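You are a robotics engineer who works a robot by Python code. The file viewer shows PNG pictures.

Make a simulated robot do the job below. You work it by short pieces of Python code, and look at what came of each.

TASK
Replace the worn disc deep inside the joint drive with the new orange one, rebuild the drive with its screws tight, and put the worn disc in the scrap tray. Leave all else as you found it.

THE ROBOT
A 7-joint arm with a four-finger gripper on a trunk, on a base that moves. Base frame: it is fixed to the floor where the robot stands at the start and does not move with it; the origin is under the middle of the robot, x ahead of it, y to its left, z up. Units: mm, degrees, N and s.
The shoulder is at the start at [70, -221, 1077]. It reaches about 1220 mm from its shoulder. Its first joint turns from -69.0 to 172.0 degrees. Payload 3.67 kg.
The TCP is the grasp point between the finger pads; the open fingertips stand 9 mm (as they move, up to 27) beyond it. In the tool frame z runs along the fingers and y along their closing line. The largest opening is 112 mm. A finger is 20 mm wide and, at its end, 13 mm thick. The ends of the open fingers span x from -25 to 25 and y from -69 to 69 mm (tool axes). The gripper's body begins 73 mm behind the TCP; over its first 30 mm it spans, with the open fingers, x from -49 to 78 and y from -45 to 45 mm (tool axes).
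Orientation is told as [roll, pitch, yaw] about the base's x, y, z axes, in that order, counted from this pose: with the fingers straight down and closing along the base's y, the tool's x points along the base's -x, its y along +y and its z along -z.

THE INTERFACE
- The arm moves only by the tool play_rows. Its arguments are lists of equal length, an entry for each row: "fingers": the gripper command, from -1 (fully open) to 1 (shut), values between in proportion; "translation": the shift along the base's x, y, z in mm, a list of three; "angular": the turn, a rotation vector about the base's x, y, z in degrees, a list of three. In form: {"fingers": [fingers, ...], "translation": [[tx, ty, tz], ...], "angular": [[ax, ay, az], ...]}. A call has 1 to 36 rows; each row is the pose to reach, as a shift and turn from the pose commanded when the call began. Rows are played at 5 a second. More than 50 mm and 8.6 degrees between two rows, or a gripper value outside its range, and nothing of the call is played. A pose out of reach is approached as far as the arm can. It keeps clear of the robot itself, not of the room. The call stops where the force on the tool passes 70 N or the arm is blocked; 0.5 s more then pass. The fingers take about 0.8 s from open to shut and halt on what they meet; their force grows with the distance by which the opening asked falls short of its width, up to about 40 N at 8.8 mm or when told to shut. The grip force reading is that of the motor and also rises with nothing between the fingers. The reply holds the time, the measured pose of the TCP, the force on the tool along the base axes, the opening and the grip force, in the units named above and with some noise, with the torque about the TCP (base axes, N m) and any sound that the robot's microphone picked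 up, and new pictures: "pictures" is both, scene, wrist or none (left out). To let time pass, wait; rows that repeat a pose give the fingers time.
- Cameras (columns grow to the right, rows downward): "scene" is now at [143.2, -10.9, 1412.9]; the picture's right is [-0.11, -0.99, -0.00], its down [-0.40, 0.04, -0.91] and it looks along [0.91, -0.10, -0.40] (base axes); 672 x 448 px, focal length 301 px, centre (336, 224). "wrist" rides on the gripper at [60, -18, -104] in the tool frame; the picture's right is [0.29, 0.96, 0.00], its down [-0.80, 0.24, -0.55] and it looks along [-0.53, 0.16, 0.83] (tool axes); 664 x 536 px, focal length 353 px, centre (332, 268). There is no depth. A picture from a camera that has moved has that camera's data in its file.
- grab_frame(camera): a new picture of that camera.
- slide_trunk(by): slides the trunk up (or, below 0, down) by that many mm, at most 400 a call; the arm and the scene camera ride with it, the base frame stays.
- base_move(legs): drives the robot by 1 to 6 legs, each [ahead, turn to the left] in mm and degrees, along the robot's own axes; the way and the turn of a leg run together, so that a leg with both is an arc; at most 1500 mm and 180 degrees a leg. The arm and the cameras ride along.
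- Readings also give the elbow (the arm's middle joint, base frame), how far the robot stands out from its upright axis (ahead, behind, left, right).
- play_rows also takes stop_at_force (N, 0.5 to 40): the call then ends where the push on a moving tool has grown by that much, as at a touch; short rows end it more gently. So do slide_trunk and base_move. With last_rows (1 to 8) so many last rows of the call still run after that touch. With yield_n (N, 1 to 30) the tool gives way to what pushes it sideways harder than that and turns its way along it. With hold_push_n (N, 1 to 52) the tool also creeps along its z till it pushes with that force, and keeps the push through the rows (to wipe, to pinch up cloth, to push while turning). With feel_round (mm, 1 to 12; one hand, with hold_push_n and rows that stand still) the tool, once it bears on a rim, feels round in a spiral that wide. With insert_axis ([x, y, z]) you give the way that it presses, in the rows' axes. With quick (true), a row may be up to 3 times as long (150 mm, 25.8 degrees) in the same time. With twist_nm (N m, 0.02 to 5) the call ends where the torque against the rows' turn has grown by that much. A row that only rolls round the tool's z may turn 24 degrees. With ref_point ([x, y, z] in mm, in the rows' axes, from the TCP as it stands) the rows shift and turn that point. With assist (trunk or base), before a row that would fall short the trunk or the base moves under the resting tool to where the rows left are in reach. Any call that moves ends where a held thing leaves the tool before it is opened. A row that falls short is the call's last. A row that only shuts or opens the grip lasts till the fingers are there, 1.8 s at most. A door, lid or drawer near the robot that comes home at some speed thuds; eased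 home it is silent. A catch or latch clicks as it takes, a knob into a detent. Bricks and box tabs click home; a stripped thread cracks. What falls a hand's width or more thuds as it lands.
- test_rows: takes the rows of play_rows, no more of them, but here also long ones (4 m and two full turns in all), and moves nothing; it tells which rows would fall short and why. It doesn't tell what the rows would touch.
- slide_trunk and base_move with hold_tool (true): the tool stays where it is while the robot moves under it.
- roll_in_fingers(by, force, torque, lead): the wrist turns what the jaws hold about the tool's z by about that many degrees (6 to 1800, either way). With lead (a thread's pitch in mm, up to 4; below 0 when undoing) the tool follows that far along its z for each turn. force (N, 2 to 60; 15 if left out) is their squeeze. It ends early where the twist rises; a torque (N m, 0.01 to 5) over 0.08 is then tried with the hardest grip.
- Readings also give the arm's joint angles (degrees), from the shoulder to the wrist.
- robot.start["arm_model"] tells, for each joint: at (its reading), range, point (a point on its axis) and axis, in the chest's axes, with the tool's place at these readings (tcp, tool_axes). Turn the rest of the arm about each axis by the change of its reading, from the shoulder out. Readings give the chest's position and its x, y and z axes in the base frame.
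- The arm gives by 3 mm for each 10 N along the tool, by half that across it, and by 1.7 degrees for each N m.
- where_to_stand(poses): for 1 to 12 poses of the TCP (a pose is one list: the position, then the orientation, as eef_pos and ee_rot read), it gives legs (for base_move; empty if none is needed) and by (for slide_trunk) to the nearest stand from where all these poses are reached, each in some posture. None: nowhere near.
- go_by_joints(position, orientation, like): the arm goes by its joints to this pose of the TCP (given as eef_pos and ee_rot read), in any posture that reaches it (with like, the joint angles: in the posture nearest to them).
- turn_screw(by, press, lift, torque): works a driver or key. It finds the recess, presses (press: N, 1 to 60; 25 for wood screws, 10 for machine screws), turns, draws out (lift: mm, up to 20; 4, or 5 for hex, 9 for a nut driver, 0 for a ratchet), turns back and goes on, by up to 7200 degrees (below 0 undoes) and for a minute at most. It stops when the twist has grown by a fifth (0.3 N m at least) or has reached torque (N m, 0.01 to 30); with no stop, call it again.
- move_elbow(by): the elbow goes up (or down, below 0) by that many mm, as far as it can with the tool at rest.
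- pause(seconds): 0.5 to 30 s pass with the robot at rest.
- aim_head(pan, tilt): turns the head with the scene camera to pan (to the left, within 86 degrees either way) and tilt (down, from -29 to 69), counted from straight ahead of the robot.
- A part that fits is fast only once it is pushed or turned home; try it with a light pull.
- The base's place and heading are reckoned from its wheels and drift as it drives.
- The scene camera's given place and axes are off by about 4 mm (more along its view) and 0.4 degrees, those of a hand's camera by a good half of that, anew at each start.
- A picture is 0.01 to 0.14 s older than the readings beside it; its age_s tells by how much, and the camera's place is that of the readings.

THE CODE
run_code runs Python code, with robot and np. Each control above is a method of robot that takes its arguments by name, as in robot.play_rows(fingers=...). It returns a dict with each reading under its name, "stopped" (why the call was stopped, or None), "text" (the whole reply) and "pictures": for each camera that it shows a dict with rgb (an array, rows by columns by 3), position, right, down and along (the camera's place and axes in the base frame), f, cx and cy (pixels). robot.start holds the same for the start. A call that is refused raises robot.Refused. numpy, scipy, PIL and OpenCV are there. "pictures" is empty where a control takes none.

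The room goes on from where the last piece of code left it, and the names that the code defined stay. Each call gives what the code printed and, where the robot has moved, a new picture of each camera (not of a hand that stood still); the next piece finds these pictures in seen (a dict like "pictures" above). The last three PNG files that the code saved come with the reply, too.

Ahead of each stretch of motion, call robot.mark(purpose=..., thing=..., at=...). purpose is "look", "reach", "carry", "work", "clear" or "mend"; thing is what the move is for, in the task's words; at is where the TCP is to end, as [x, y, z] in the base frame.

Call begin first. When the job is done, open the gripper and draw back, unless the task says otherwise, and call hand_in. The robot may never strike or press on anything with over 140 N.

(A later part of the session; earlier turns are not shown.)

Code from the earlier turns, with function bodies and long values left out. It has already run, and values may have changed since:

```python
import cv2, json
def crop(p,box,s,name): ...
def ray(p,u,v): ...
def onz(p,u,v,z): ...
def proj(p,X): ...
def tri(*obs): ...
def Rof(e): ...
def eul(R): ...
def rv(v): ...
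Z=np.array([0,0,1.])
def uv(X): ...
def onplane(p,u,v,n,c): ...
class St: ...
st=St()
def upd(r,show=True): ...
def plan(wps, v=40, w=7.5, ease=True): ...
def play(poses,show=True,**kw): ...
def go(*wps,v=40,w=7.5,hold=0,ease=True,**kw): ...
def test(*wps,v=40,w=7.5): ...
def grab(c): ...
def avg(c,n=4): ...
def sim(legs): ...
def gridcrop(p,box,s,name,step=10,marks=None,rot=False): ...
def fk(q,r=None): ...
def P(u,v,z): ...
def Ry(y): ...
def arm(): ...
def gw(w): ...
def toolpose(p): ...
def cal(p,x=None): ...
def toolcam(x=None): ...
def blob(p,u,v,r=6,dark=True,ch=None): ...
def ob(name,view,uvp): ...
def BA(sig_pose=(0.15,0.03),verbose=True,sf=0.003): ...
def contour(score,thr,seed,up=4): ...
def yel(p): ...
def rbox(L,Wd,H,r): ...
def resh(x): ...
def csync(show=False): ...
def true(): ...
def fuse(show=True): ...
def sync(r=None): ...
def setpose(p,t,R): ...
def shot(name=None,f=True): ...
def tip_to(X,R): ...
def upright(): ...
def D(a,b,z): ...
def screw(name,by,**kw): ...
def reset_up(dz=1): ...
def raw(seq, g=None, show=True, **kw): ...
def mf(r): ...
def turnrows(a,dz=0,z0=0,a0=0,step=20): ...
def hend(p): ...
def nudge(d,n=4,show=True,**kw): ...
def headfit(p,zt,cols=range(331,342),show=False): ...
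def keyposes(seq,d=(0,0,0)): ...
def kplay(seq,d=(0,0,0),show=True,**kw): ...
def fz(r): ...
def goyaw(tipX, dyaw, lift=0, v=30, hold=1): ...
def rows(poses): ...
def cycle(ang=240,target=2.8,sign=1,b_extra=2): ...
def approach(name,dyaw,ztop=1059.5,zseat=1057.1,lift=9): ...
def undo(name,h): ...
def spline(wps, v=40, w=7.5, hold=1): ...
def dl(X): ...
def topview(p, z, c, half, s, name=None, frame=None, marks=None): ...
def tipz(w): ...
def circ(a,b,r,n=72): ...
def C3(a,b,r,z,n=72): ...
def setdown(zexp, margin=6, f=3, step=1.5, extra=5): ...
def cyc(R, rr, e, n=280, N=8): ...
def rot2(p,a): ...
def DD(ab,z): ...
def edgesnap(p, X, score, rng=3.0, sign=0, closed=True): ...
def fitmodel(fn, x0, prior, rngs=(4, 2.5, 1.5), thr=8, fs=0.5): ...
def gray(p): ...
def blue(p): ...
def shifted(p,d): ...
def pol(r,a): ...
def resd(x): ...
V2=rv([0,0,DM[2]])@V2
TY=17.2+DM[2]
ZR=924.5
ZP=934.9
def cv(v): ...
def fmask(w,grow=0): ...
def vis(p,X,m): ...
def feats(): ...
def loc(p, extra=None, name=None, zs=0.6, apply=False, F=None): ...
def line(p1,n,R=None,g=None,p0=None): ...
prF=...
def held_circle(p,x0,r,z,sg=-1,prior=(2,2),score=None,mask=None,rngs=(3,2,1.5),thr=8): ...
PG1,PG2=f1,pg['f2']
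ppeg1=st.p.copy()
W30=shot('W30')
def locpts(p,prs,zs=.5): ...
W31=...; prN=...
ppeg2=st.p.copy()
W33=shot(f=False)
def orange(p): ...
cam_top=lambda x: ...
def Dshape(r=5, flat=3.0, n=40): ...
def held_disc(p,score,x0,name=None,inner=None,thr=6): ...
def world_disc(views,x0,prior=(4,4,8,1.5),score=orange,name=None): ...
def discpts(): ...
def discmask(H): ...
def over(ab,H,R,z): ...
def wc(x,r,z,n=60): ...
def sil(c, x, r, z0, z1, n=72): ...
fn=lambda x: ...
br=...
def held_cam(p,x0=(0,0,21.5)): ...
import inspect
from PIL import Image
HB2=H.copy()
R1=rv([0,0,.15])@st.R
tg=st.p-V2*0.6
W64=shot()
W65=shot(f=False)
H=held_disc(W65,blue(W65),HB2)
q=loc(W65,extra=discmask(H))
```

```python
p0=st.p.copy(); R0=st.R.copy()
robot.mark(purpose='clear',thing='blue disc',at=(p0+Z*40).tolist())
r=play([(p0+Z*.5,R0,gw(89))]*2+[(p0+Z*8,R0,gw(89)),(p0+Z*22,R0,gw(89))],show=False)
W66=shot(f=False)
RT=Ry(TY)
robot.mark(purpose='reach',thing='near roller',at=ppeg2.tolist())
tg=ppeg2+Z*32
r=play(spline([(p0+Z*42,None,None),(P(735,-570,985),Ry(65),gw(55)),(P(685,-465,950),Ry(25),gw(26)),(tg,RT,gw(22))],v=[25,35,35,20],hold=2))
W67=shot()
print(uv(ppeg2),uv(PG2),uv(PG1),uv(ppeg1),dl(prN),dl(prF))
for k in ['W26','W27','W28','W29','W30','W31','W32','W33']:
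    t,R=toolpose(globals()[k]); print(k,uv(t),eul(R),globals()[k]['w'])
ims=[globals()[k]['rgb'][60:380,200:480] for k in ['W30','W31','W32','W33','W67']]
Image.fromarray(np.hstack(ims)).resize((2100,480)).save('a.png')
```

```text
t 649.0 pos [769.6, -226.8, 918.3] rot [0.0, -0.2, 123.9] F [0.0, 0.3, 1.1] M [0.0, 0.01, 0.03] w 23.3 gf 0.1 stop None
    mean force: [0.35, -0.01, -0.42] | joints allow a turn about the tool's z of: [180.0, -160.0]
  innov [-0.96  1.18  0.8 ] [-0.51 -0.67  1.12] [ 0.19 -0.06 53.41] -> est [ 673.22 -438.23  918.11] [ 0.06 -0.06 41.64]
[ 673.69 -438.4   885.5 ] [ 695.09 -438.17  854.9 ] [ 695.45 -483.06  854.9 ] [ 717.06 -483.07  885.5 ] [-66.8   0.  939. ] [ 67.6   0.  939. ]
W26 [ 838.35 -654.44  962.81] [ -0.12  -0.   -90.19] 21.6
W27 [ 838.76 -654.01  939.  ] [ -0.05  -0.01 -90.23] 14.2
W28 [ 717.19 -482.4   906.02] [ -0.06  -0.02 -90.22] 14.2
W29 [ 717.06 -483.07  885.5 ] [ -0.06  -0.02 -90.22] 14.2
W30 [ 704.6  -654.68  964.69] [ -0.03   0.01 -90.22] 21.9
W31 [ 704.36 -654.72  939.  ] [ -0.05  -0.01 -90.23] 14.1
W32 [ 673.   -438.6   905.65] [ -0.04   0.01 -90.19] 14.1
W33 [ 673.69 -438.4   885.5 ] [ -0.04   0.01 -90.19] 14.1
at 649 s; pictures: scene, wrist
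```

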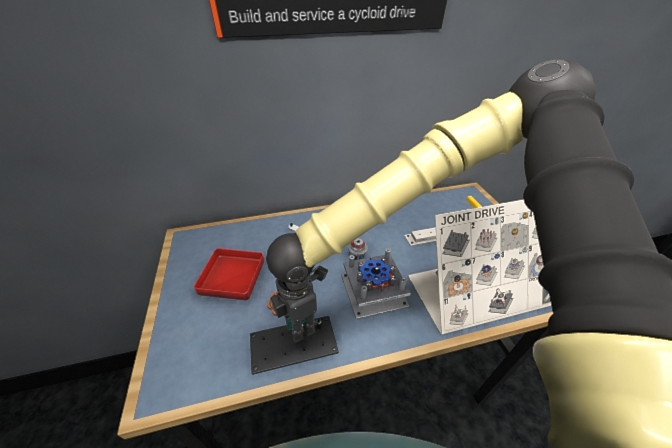

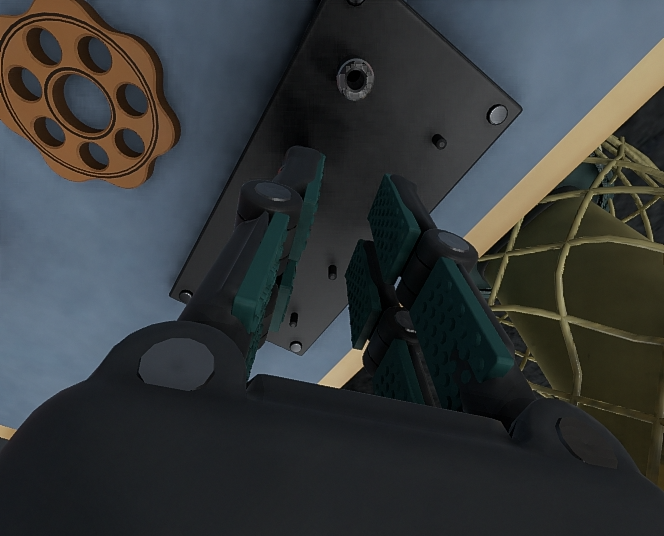

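```python
import types,dis
Rwrong=R0.copy()
R0=np.diag([-1.,1,-1])
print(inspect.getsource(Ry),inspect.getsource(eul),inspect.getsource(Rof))
def gl(c):
    s={i.argval for i in dis.get_instructions(c) if i.opname=='LOAD_GLOBAL'}
    for k_ in c.co_consts:
        if isinstance(k_,types.CodeType): s|=gl(k_)
    return s
used={}
for n_,f_ in list(globals().items()):
    if isinstance(f_,types.FunctionType) and f_.__globals__ is globals():
        for g_ in gl(f_.__code__):
            if g_ in globals() and not isinstance(globals()[g_],(types.FunctionType,types.ModuleType,type)): used.setdefault(g_,[]).append(n_)
print({k_:v_[:3] for k_,v_ in used.items()})
st.R=rv([0,0,TY])@Rwrong; st.rvar=.004
print(eul(st.R),st.last['ee_rot'],uv(st.p),st.last['joint angles'])
gridcrop(W66,(200,50,480,330),4,'a.png',20)
```

```text
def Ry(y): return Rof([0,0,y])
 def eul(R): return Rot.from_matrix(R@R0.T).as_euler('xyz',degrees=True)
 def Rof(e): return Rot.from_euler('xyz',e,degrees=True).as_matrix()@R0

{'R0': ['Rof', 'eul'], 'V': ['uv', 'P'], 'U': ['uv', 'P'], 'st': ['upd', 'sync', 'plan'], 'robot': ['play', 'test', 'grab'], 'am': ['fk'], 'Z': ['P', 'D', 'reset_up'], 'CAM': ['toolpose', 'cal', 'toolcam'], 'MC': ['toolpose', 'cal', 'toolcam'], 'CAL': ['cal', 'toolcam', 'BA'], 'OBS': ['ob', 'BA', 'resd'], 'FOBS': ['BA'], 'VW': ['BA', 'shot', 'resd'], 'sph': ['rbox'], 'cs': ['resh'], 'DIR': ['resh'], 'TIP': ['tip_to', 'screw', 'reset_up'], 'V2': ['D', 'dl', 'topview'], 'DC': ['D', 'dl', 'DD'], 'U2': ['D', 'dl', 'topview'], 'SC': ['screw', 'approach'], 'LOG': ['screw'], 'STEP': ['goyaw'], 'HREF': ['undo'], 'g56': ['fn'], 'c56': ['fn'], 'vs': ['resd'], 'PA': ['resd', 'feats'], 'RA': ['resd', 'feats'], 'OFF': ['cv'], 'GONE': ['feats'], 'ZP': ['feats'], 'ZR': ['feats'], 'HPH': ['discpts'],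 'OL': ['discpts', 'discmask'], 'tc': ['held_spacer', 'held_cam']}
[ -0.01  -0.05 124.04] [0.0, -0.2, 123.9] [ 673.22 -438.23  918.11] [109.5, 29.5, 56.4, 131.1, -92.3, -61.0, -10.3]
at 649 s; pictures: a.png
```

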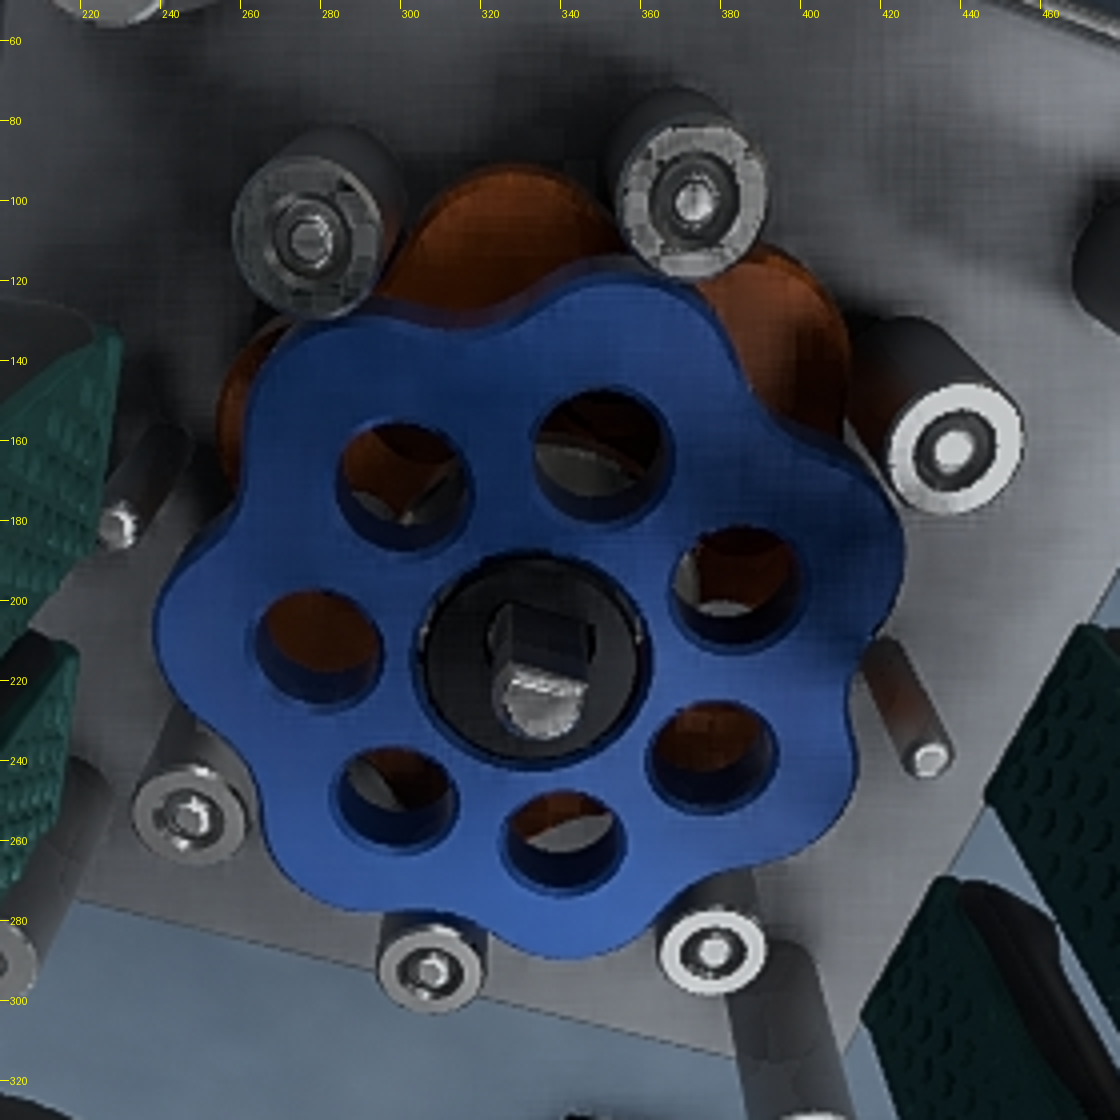

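```python
RT=Ry(TY)
robot.mark(purpose='mend',thing='near roller',at=(ppeg2+Z*20).tolist())
r=play(spline([(ppeg2+Z*20,RT,gw(22))],v=20,w=8.2,hold=2))
W67=shot()
for k_ in ['W26','W27','W28','W29','W30','W31','W32','W33']:
    t_,R_=toolpose(globals()[k_]); print(k_,uv(t_),eul(R_),globals()[k_]['w'])
ims=[globals()[k_]['rgb'][60:380,200:480] for k_ in ['W30','W31','W32','W33','W67']]
Image.fromarray(np.hstack(ims)).resize((2100,480)).save('a.png')
c_=cal(W67)
gridcrop(W67,(260,180,420,340),7,'b.png',10,marks=[proj(c_,np.c_[circ(PG2[0],PG2[1],6.6,36),np.full(36,z_)]) for z_ in (870.5,)])
```

```text
t 652.5 pos [770.3, -227.8, 905.7] rot [-0.1, -0.1, 17.0] F [-0.5, 0.8, -0.5] M [0.0, 0.01, 0.01] w 23.3 gf 0.0 stop None
    mean force: [-0.39, -0.5, -0.21] | joints allow a turn about the tool's z of: [70.0, -270.0]
  innov [-0.57  0.02  0.2 ] [-0.84  0.11 -0.9 ] [-0.09 -0.1   0.12] -> est [ 673.41 -438.37  905.36] [-0.04 -0.03 16.95]
W26 [ 838.35 -654.44  962.81] [ 0.03  0.07 16.94] 21.6
W27 [ 838.76 -654.01  939.  ] [ 0.   0.  16.9] 14.2
W28 [ 717.19 -482.4   906.02] [-0.01  0.02 16.91] 14.2
W29 [ 717.06 -483.07  885.5 ] [-0.01  0.02 16.91] 14.2
W30 [ 704.6  -654.68  964.69] [ 0.01 -0.02 16.92] 21.9
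W31 [ 704.36 -654.72  939.  ] [ 0.   0.  16.9] 14.1
W32 [ 673.   -438.6   905.65] [ 0.02 -0.01 16.94] 14.1
W33 [ 673.69 -438.4   885.5 ] [ 0.02 -0.01 16.94] 14.1
at 653 s; pictures: scene, wrist, b.png
```

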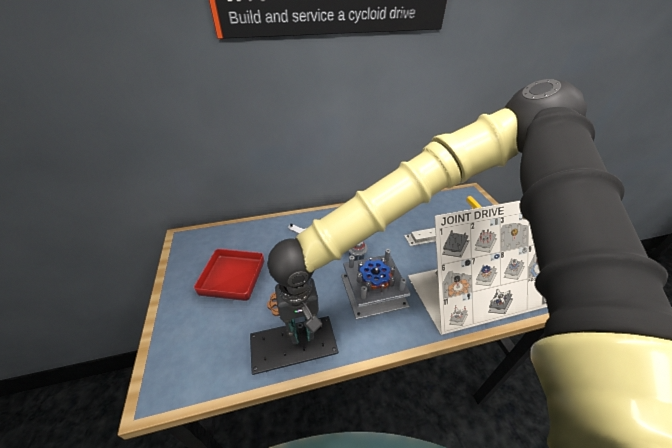

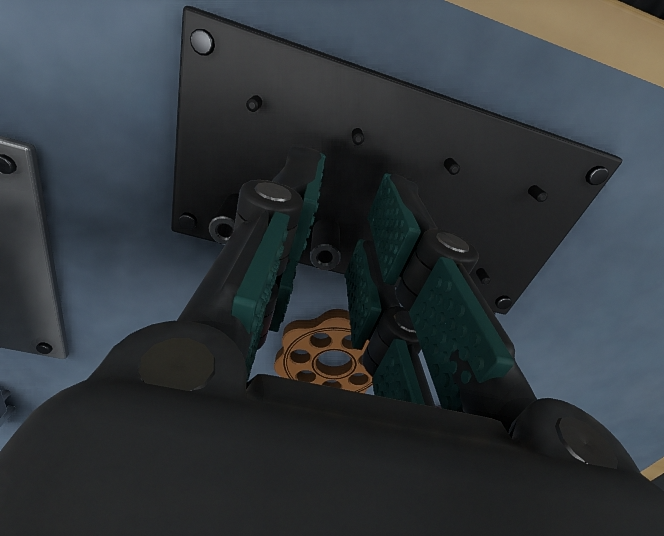

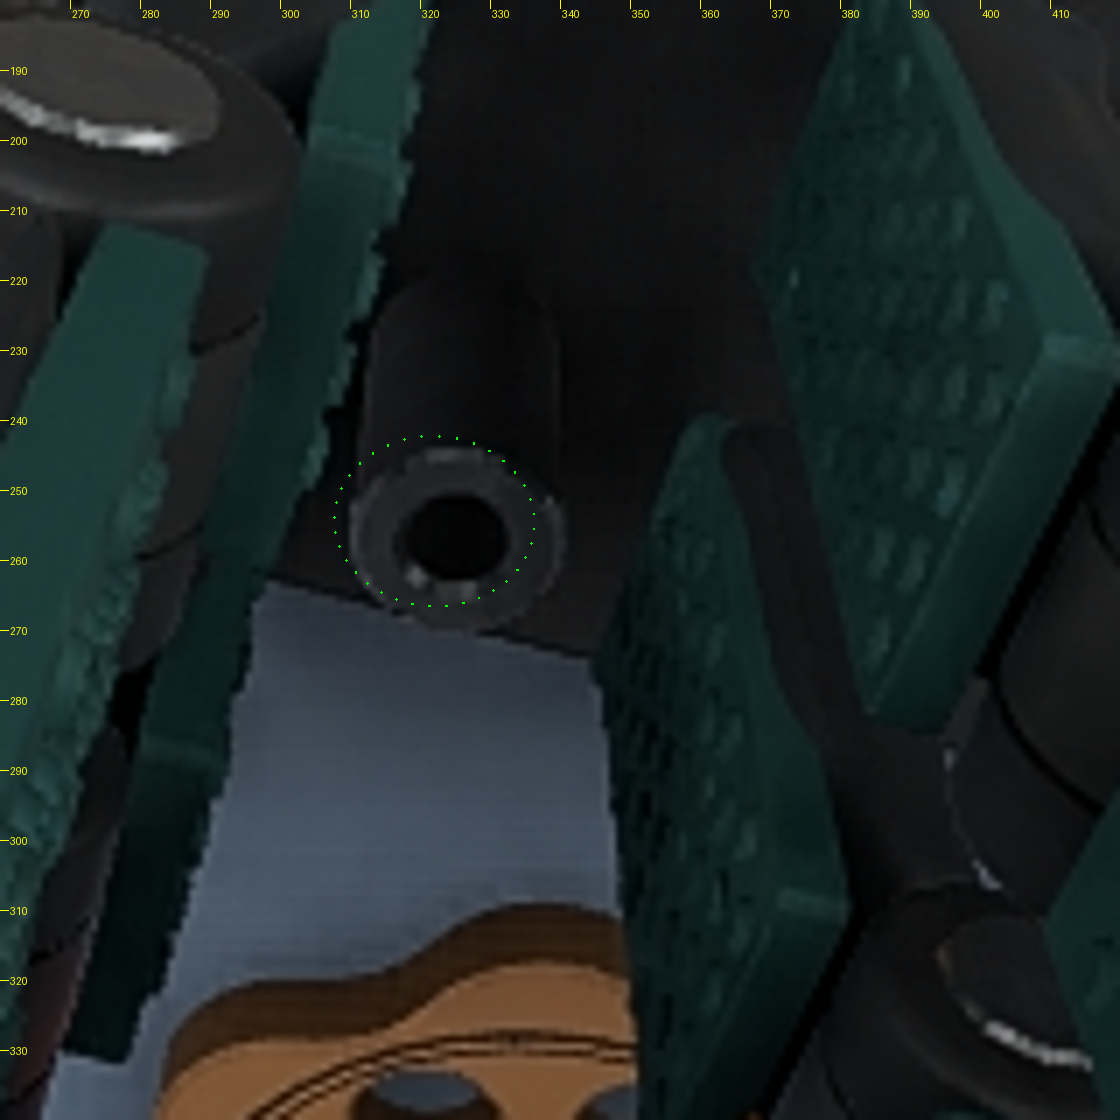

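```python
c_=cal(W67)
for z_ in (870,871,872): print(uv(onz(c_,325.1,256.7,z_)))
ims=[globals()[k_]['rgb'][150:340,250:410] for k_ in ['W30','W31','W32','W33','W67']]
Image.fromarray(br(np.hstack(ims)) if False else np.clip(np.hstack(ims).astype(float)*1.6,0,255).astype(np.uint8)).resize((2000,475),Image.BICUBIC).save('a.png')
gridcrop(W31,(260,200,420,360),7,'b.png',10)
```

```text
[ 696.   -436.44  870.  ]
[ 695.39 -436.6   871.  ]
[ 694.78 -436.76  872.  ]
at 653 s; pictures: a.png, b.png
```

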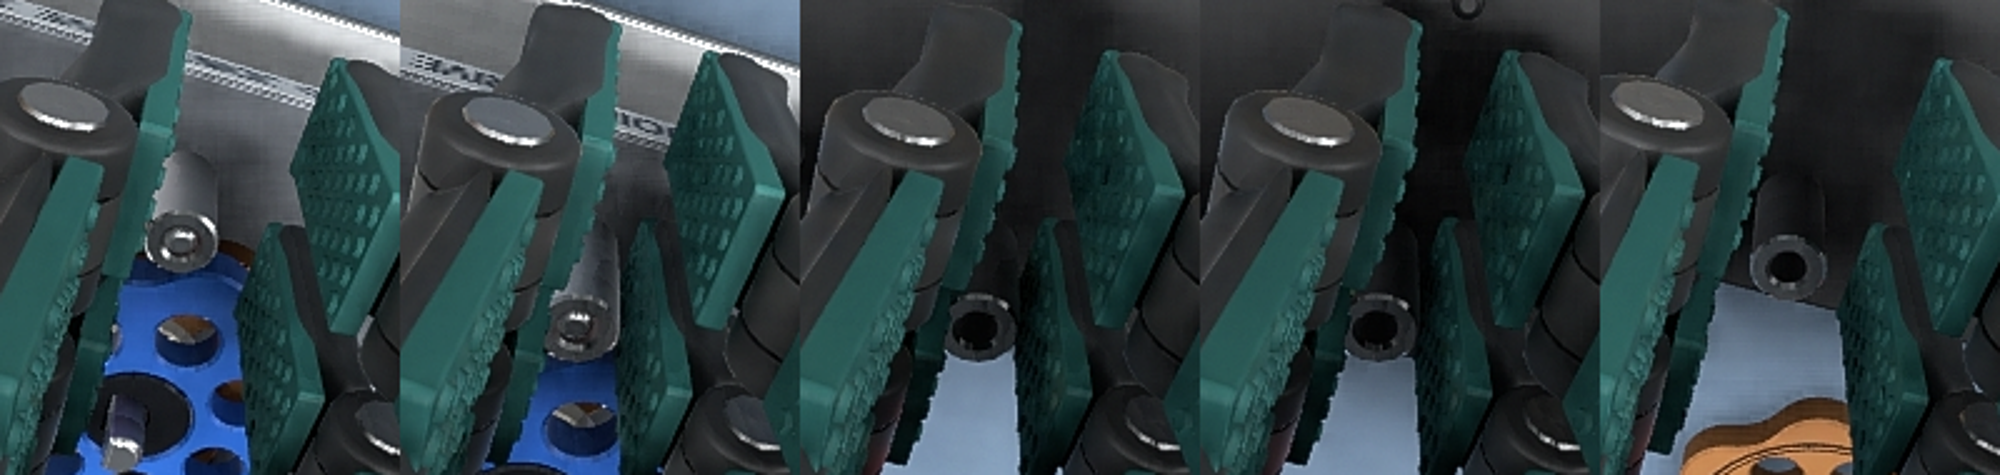

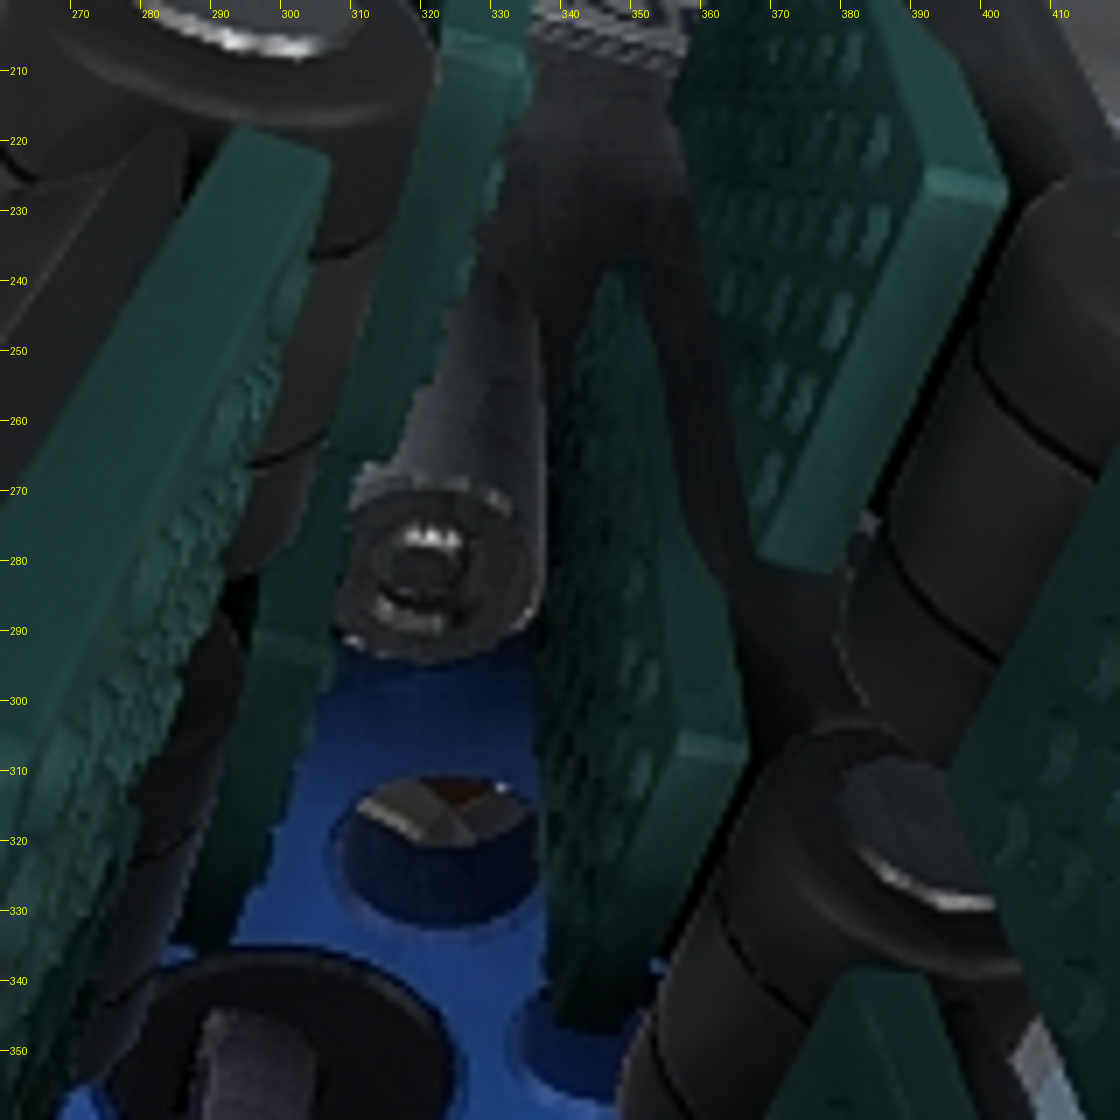

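```python
tg=P(673.9,-437.1,885.5)
robot.mark(purpose='reach',thing='near roller',at=tg.tolist())
r=play(spline([(tg,RT,gw(22))],v=9,hold=1),stop_at_force=5,show=False); print(r['stopped'],r['contact_force'])
if not r['stopped']:
    r=play([(tg,RT,1.0)]*3)
    W68=shot(f=False)
    gridcrop(np.clip(W68['rgb']*1.8,0,255).astype(np.uint8),(280,230,380,330),10,'b.png',10)
    gridcrop(np.clip(W33['rgb']*1.8,0,255).astype(np.uint8),(280,230,380,330),10,'a.png',10)
```

```text
None [-0.1, 0.4, 0.2]
t 654.9 pos [770.5, -226.1, 884.7] rot [-0.2, -0.1, 17.1] F [0.0, 0.3, -0.7] M [-0.01, 0.0, 0.03] w 13.9 gf 40.4 stop None
    mean force: [0.15, 0.21, -0.14] | joints allow a turn about the tool's z of: [70.0, -270.0]
at 655 s; pictures: scene, wrist, b.png, a.png
```

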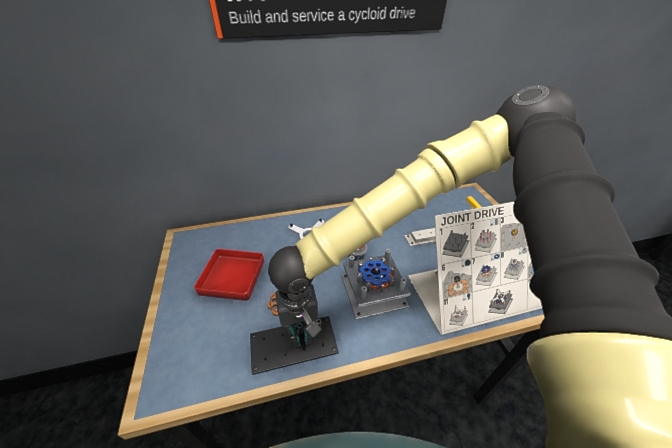

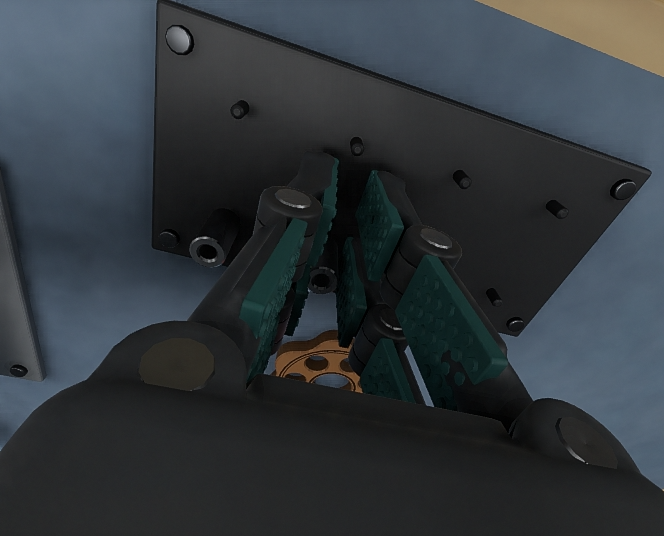

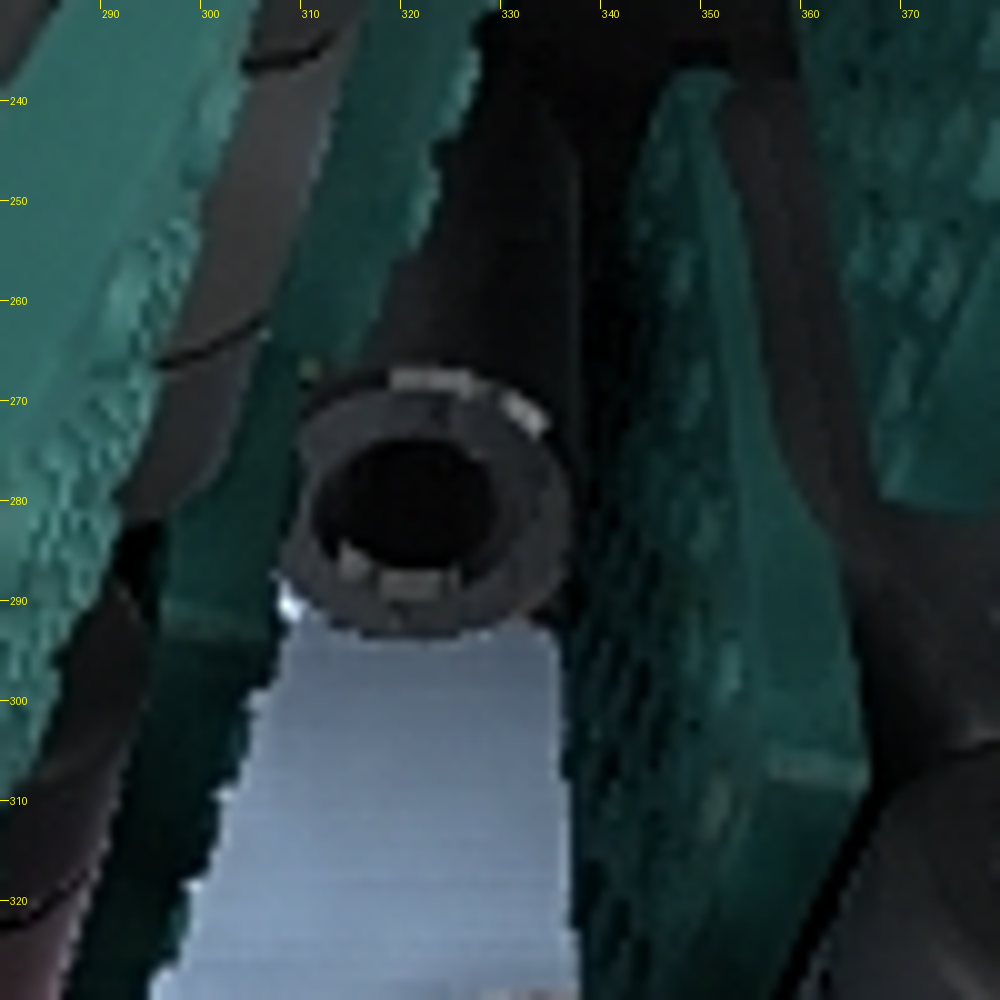

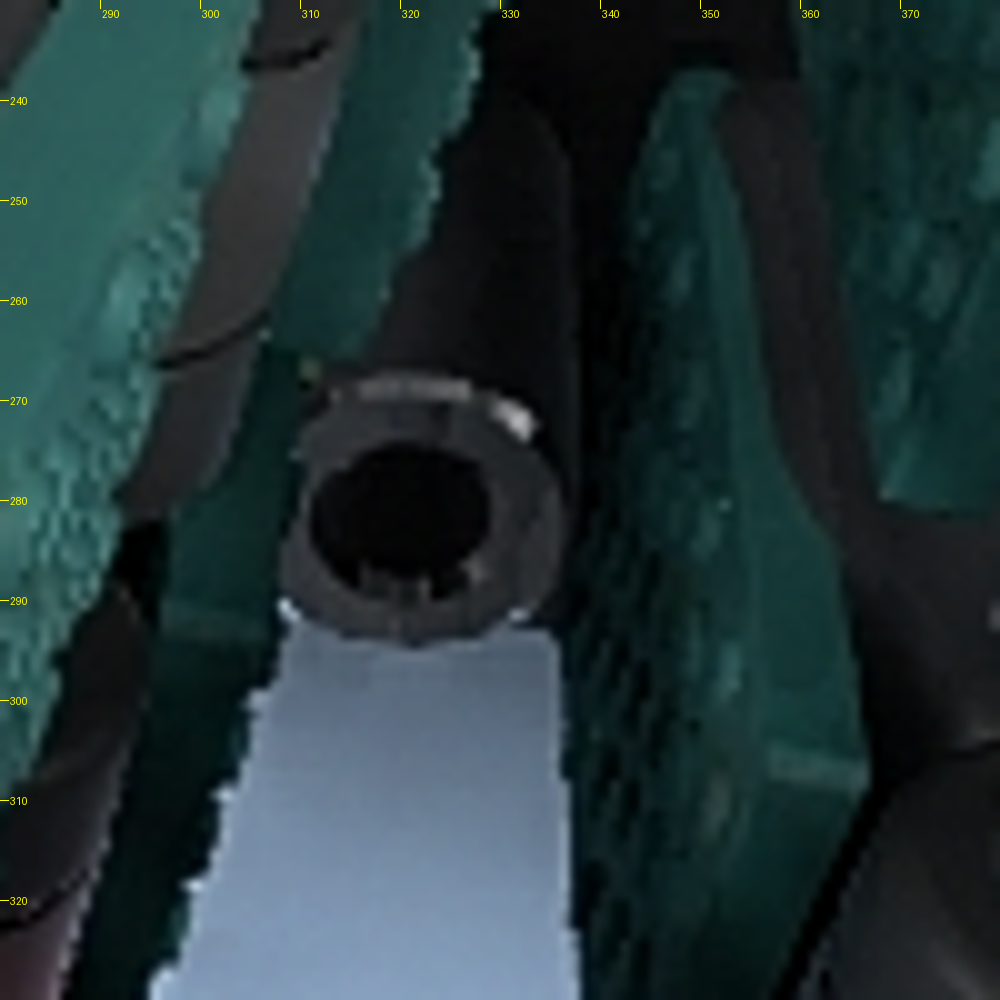

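```python
p0=st.p.copy()
robot.mark(purpose='carry',thing='near roller',at=prN.tolist())
tg=prN+Z*31
r=play(spline([(p0+Z*22,None,None),(P(680,-470,955),None,None),(P(695,-570,990),None,None),(P(704,-640,986),None,None),(tg,RT,None)],v=[15,35,40,30,14],hold=2))
W69=shot()
q=loc(W69,name='l.png')
gridcrop(W69,(280,190,400,310),9,'b.png',10,marks=[proj(cal(W69),DD(circ(-46,0,2.5,16),ZR))])
gridcrop(W30,(280,190,400,310),9,'a.png',10,marks=[proj(cal(W30),DD(circ(-46,0,2.5,16),ZR))])
```

```text
t 657.5 pos [860.9, -423.8, 970.0] rot [-0.1, -0.2, 17.0] F [-0.1, -0.4, 0.4] M [-0.02, 0.02, -0.01] w 13.9 gf 39.8 stop None
    mean force: [-0.26, -0.01, -0.25] | joints allow a turn about the tool's z of: [100.0, -240.0]
  innov [-0.41  2.63  0.  ] [ 0.1  -0.21  0.53] [-0.06 -0.15  0.16] -> est [ 704.28 -654.08  970.14] [-0.04 -0.05 16.97]
loc offset [0.5  0.27 0.34] yaw -0.43 (30, 0.13826345024270198) tcp in drive [-66.38   0.9  970.48]
at 658 s; pictures: scene, wrist, l.png, b.png, a.png
```

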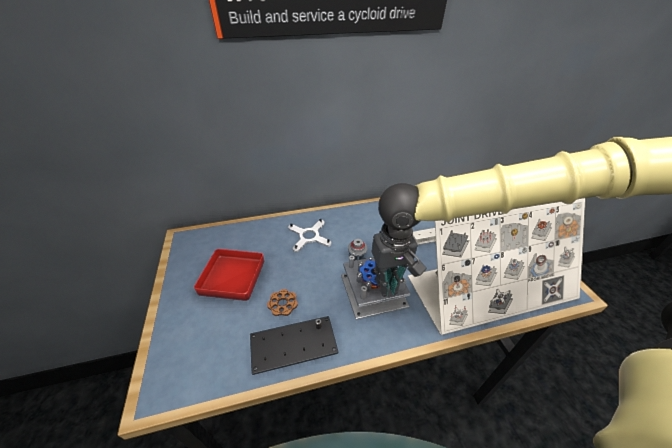

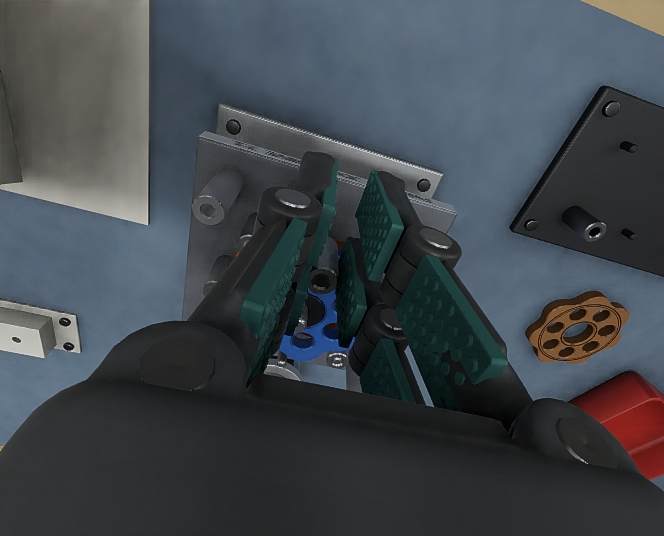

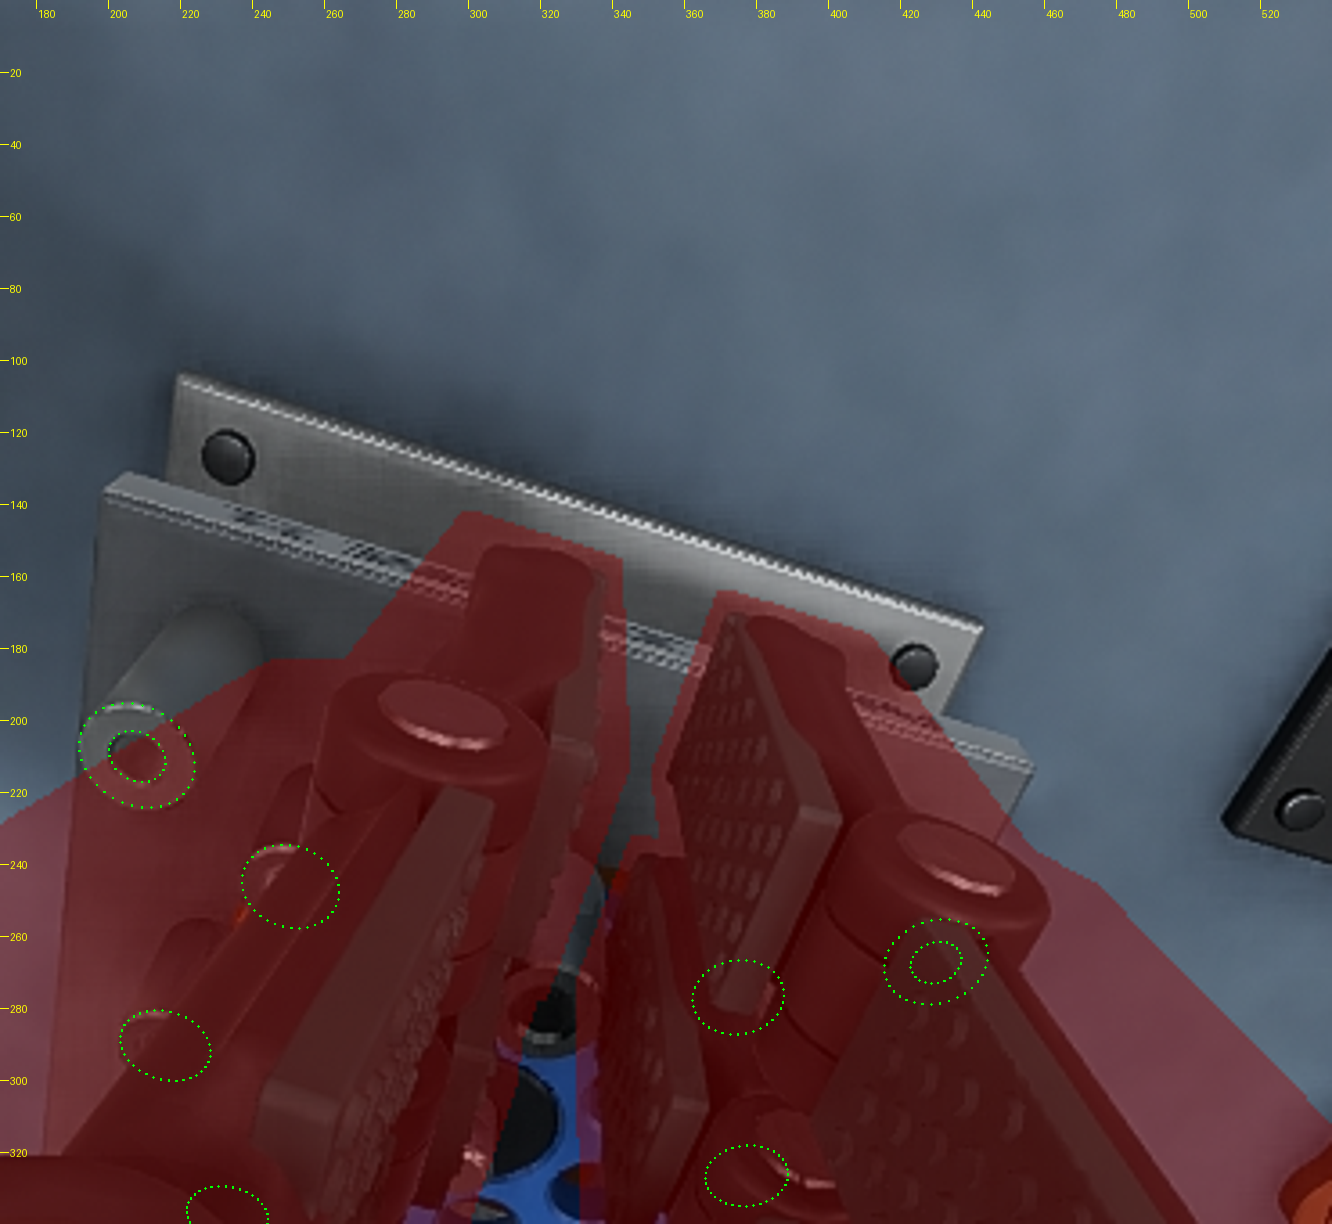

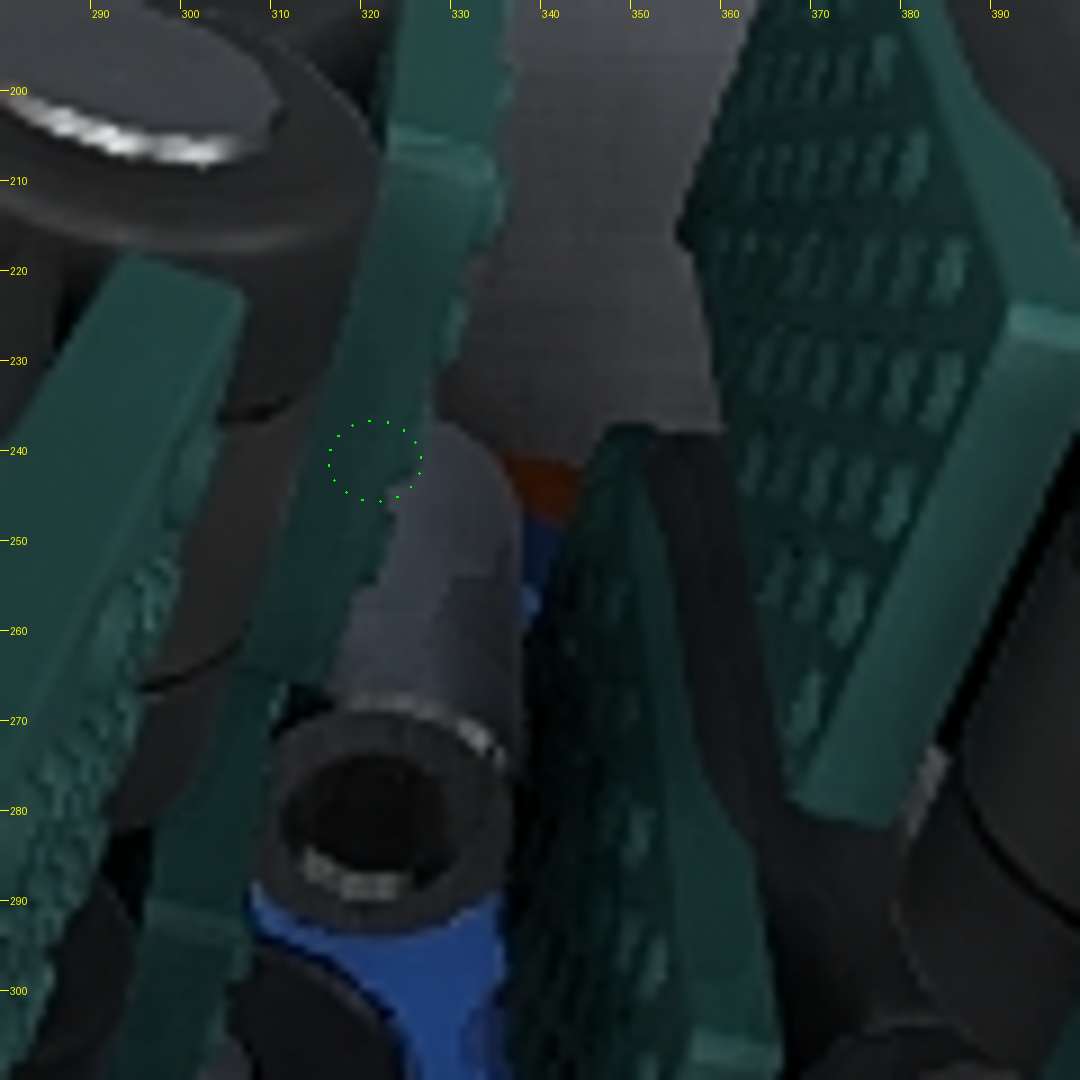

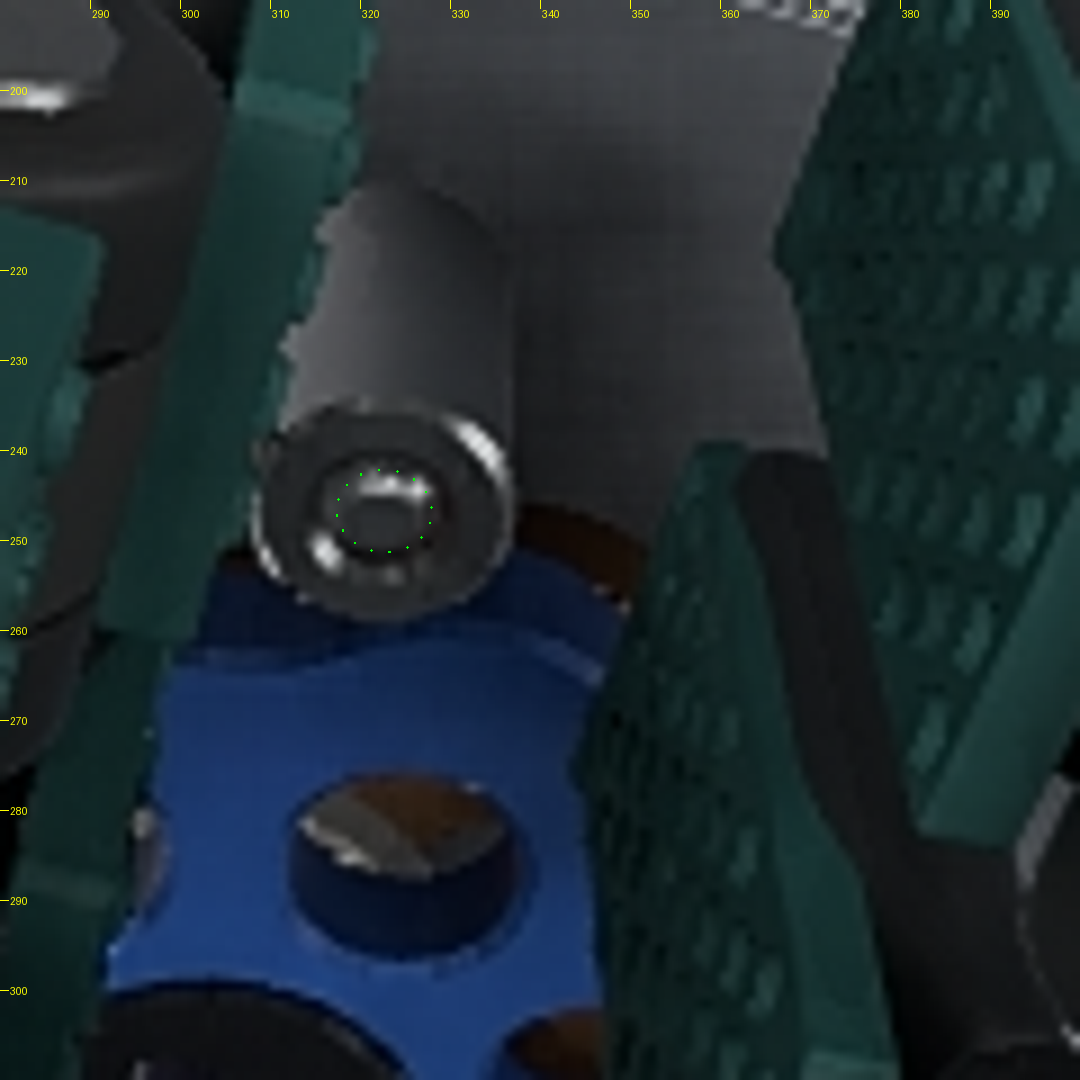

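```python
def tshift(cA,cB,c,z,half,s=6,rng=3):
    # shift (a,b) of a flat feature in B against A, in drive axes
    A=topview(cA,z,c,half,s).astype(np.float32).mean(2); B=topview(cB,z,c,half+rng,s).astype(np.float32).mean(2)
    m=cv2.matchTemplate(B,A,cv2.TM_CCOEFF_NORMED); i,j=np.unravel_index(m.argmax(),m.shape)
    def sub(v): return 0 if len(v)<3 else .5*(v[0]-v[2])/(v[0]-2*v[1]+v[2])
    di=sub(m[max(i-1,0):i+2,j]); dj=sub(m[i,max(j-1,0):j+2])
    return np.array([-(i+di-rng*s)/s,-(j+dj-rng*s)/s]),float(m.max()),A,B
cA,cB=cal(W30),cal(W69)
feat_=[('postNR',D(-52,-52,0),ZP,7),('scrR',onz(cB,233.5,127,845),845,7),('scrL',onz(cB,424,185.5,845),845,6),('cornerR',onz(cB,200,138,897),897,5),('cornerL',onz(cB,456,214,897),897,5),('farroll',DD(pol(46,45),0)[0],ZR,6),('hole',onz(cB,302,340,923),923,7)]
rowsA=[]
for n_,c_,z_,h_ in feat_:
    d_,m_,A_,B_=tshift(cA,cB,c_,z_,h_); print(n_,d_,round(m_,2)); rowsA.append(np.vstack([cv2.resize(A_,(200,200)),cv2.resize(B_[18:-18,18:-18],(200,200))]))
Image.fromarray(np.hstack(rowsA).astype(np.uint8)).save('a.png')
print('pin in W30',dl(onz(cA,322.3,247,ZR)))
for W_,px in ((W31,(321.5,281.4)),(W69,(321.9,280.6))): print(onz(toolcam(),*px,14.5))
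```

```text
postNR [-0.01  0.04] 0.8
scrR [-0.05  0.27] 0.97
scrL [0.12 0.45] 0.97
cornerR [-0.05  0.02] 0.95
cornerL [-0.01  0.29] 0.86
farroll [0.45 0.33] 0.95
hole [0.48 0.56] 0.91
pin in W30 [-45.84  -0.15 924.5 ]
[-21.95   0.49  14.5 ]
[-21.51   0.53  14.5 ]
at 658 s; pictures: a.png
```

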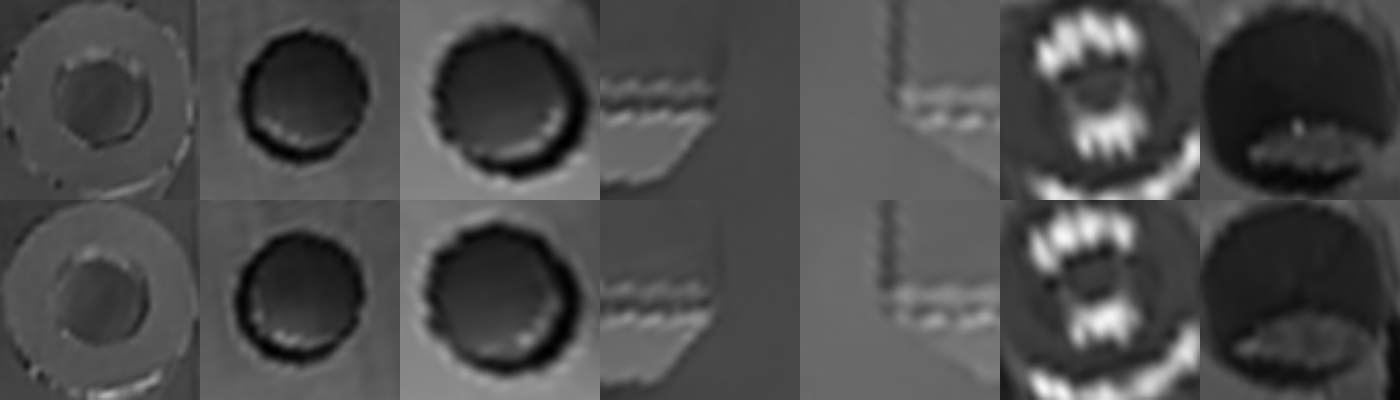

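```python
cC=cal(W31)
ds=[]
for n_,c_,z_,h_ in feat_:
    d_,m_,A_,B_=tshift(cA,cC,c_,z_,h_); print(n_,d_,round(m_,2),proj(cC,np.r_[c_[:2],z_]))
print(dl(onz(cC,321.5,281.4,ZR)), dl(st.p))
```

```text
postNR [ 0.45 -0.13] 0.6 [184.29 248.43]
scrR [ 0.42 -0.11] 0.96 [221.06 140.5 ]
scrL [0.41 0.15] 0.97 [435.89 204.5 ]
cornerR [ 0.39 -0.18] 0.87 [177.75 157.68]
cornerL [0.44 0.13] 0.91 [476.12 242.41]
farroll [2.29 1.03] 0.2 [339.3  404.79]
hole [-0.02 -1.74] 0.31 [298.97 383.47]
[-44.85   0.49 924.5 ] [-66.88   0.64 970.14]
at 658 s; pictures: none, as the robot has not moved
```

```python
tg=D(-67.1,-0.25,968.5)
r=play([(tg,RT,1.0)]*2,show=False)
r=setdown(939,f=3.5,step=2,extra=2.5)
r=nudge([0,0,0],n=3)
```

```text
NO TOUCH [ 704.06 -654.97  938.5 ] F [-0.2, 3.3, 1.1] w 13.9 
t 662.1 cmd [ 704.06 -654.97  938.5 ] meas [ 704.14 -654.23  939.2 ] [0.2, -0.2, 16.6] F [ 0.56  2.25 -0.05] M [0.02, 0.0, 0.11] w 13.9
at 662 s; pictures: scene, wrist
```

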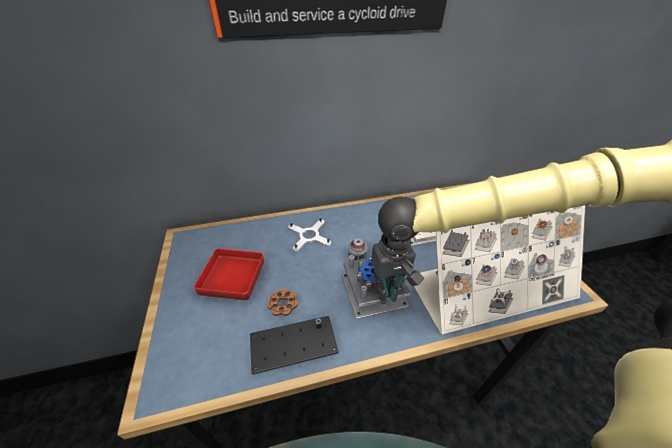

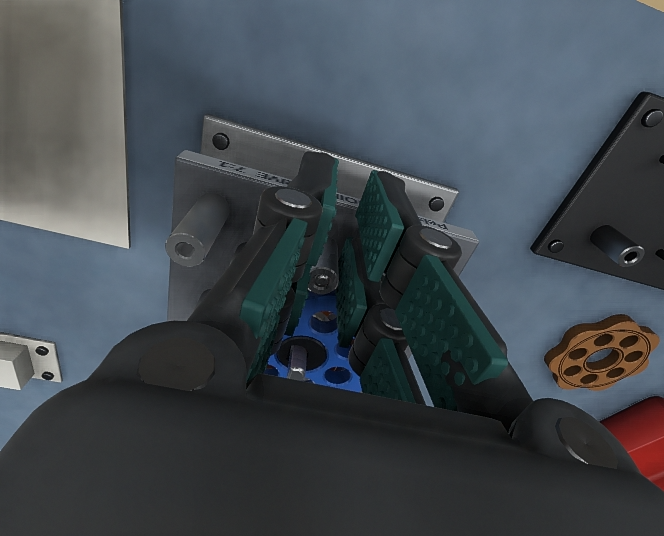

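```python
r=nudge(V2*.5-Z*1.2,n=4)
W70=shot(f=False); gridcrop(W70,(260,200,420,360),7,'b.png',10)
```

```text
t 663.1 cmd [ 704.06 -654.47  937.3 ] meas [ 704.17 -655.18  937.2 ] [0.1, -0.2, 16.6] F [ 0.   -0.06  0.58] M [0.01, 0.02, 0.01] w 13.9
at 663 s; pictures: scene, wrist, b.png
```

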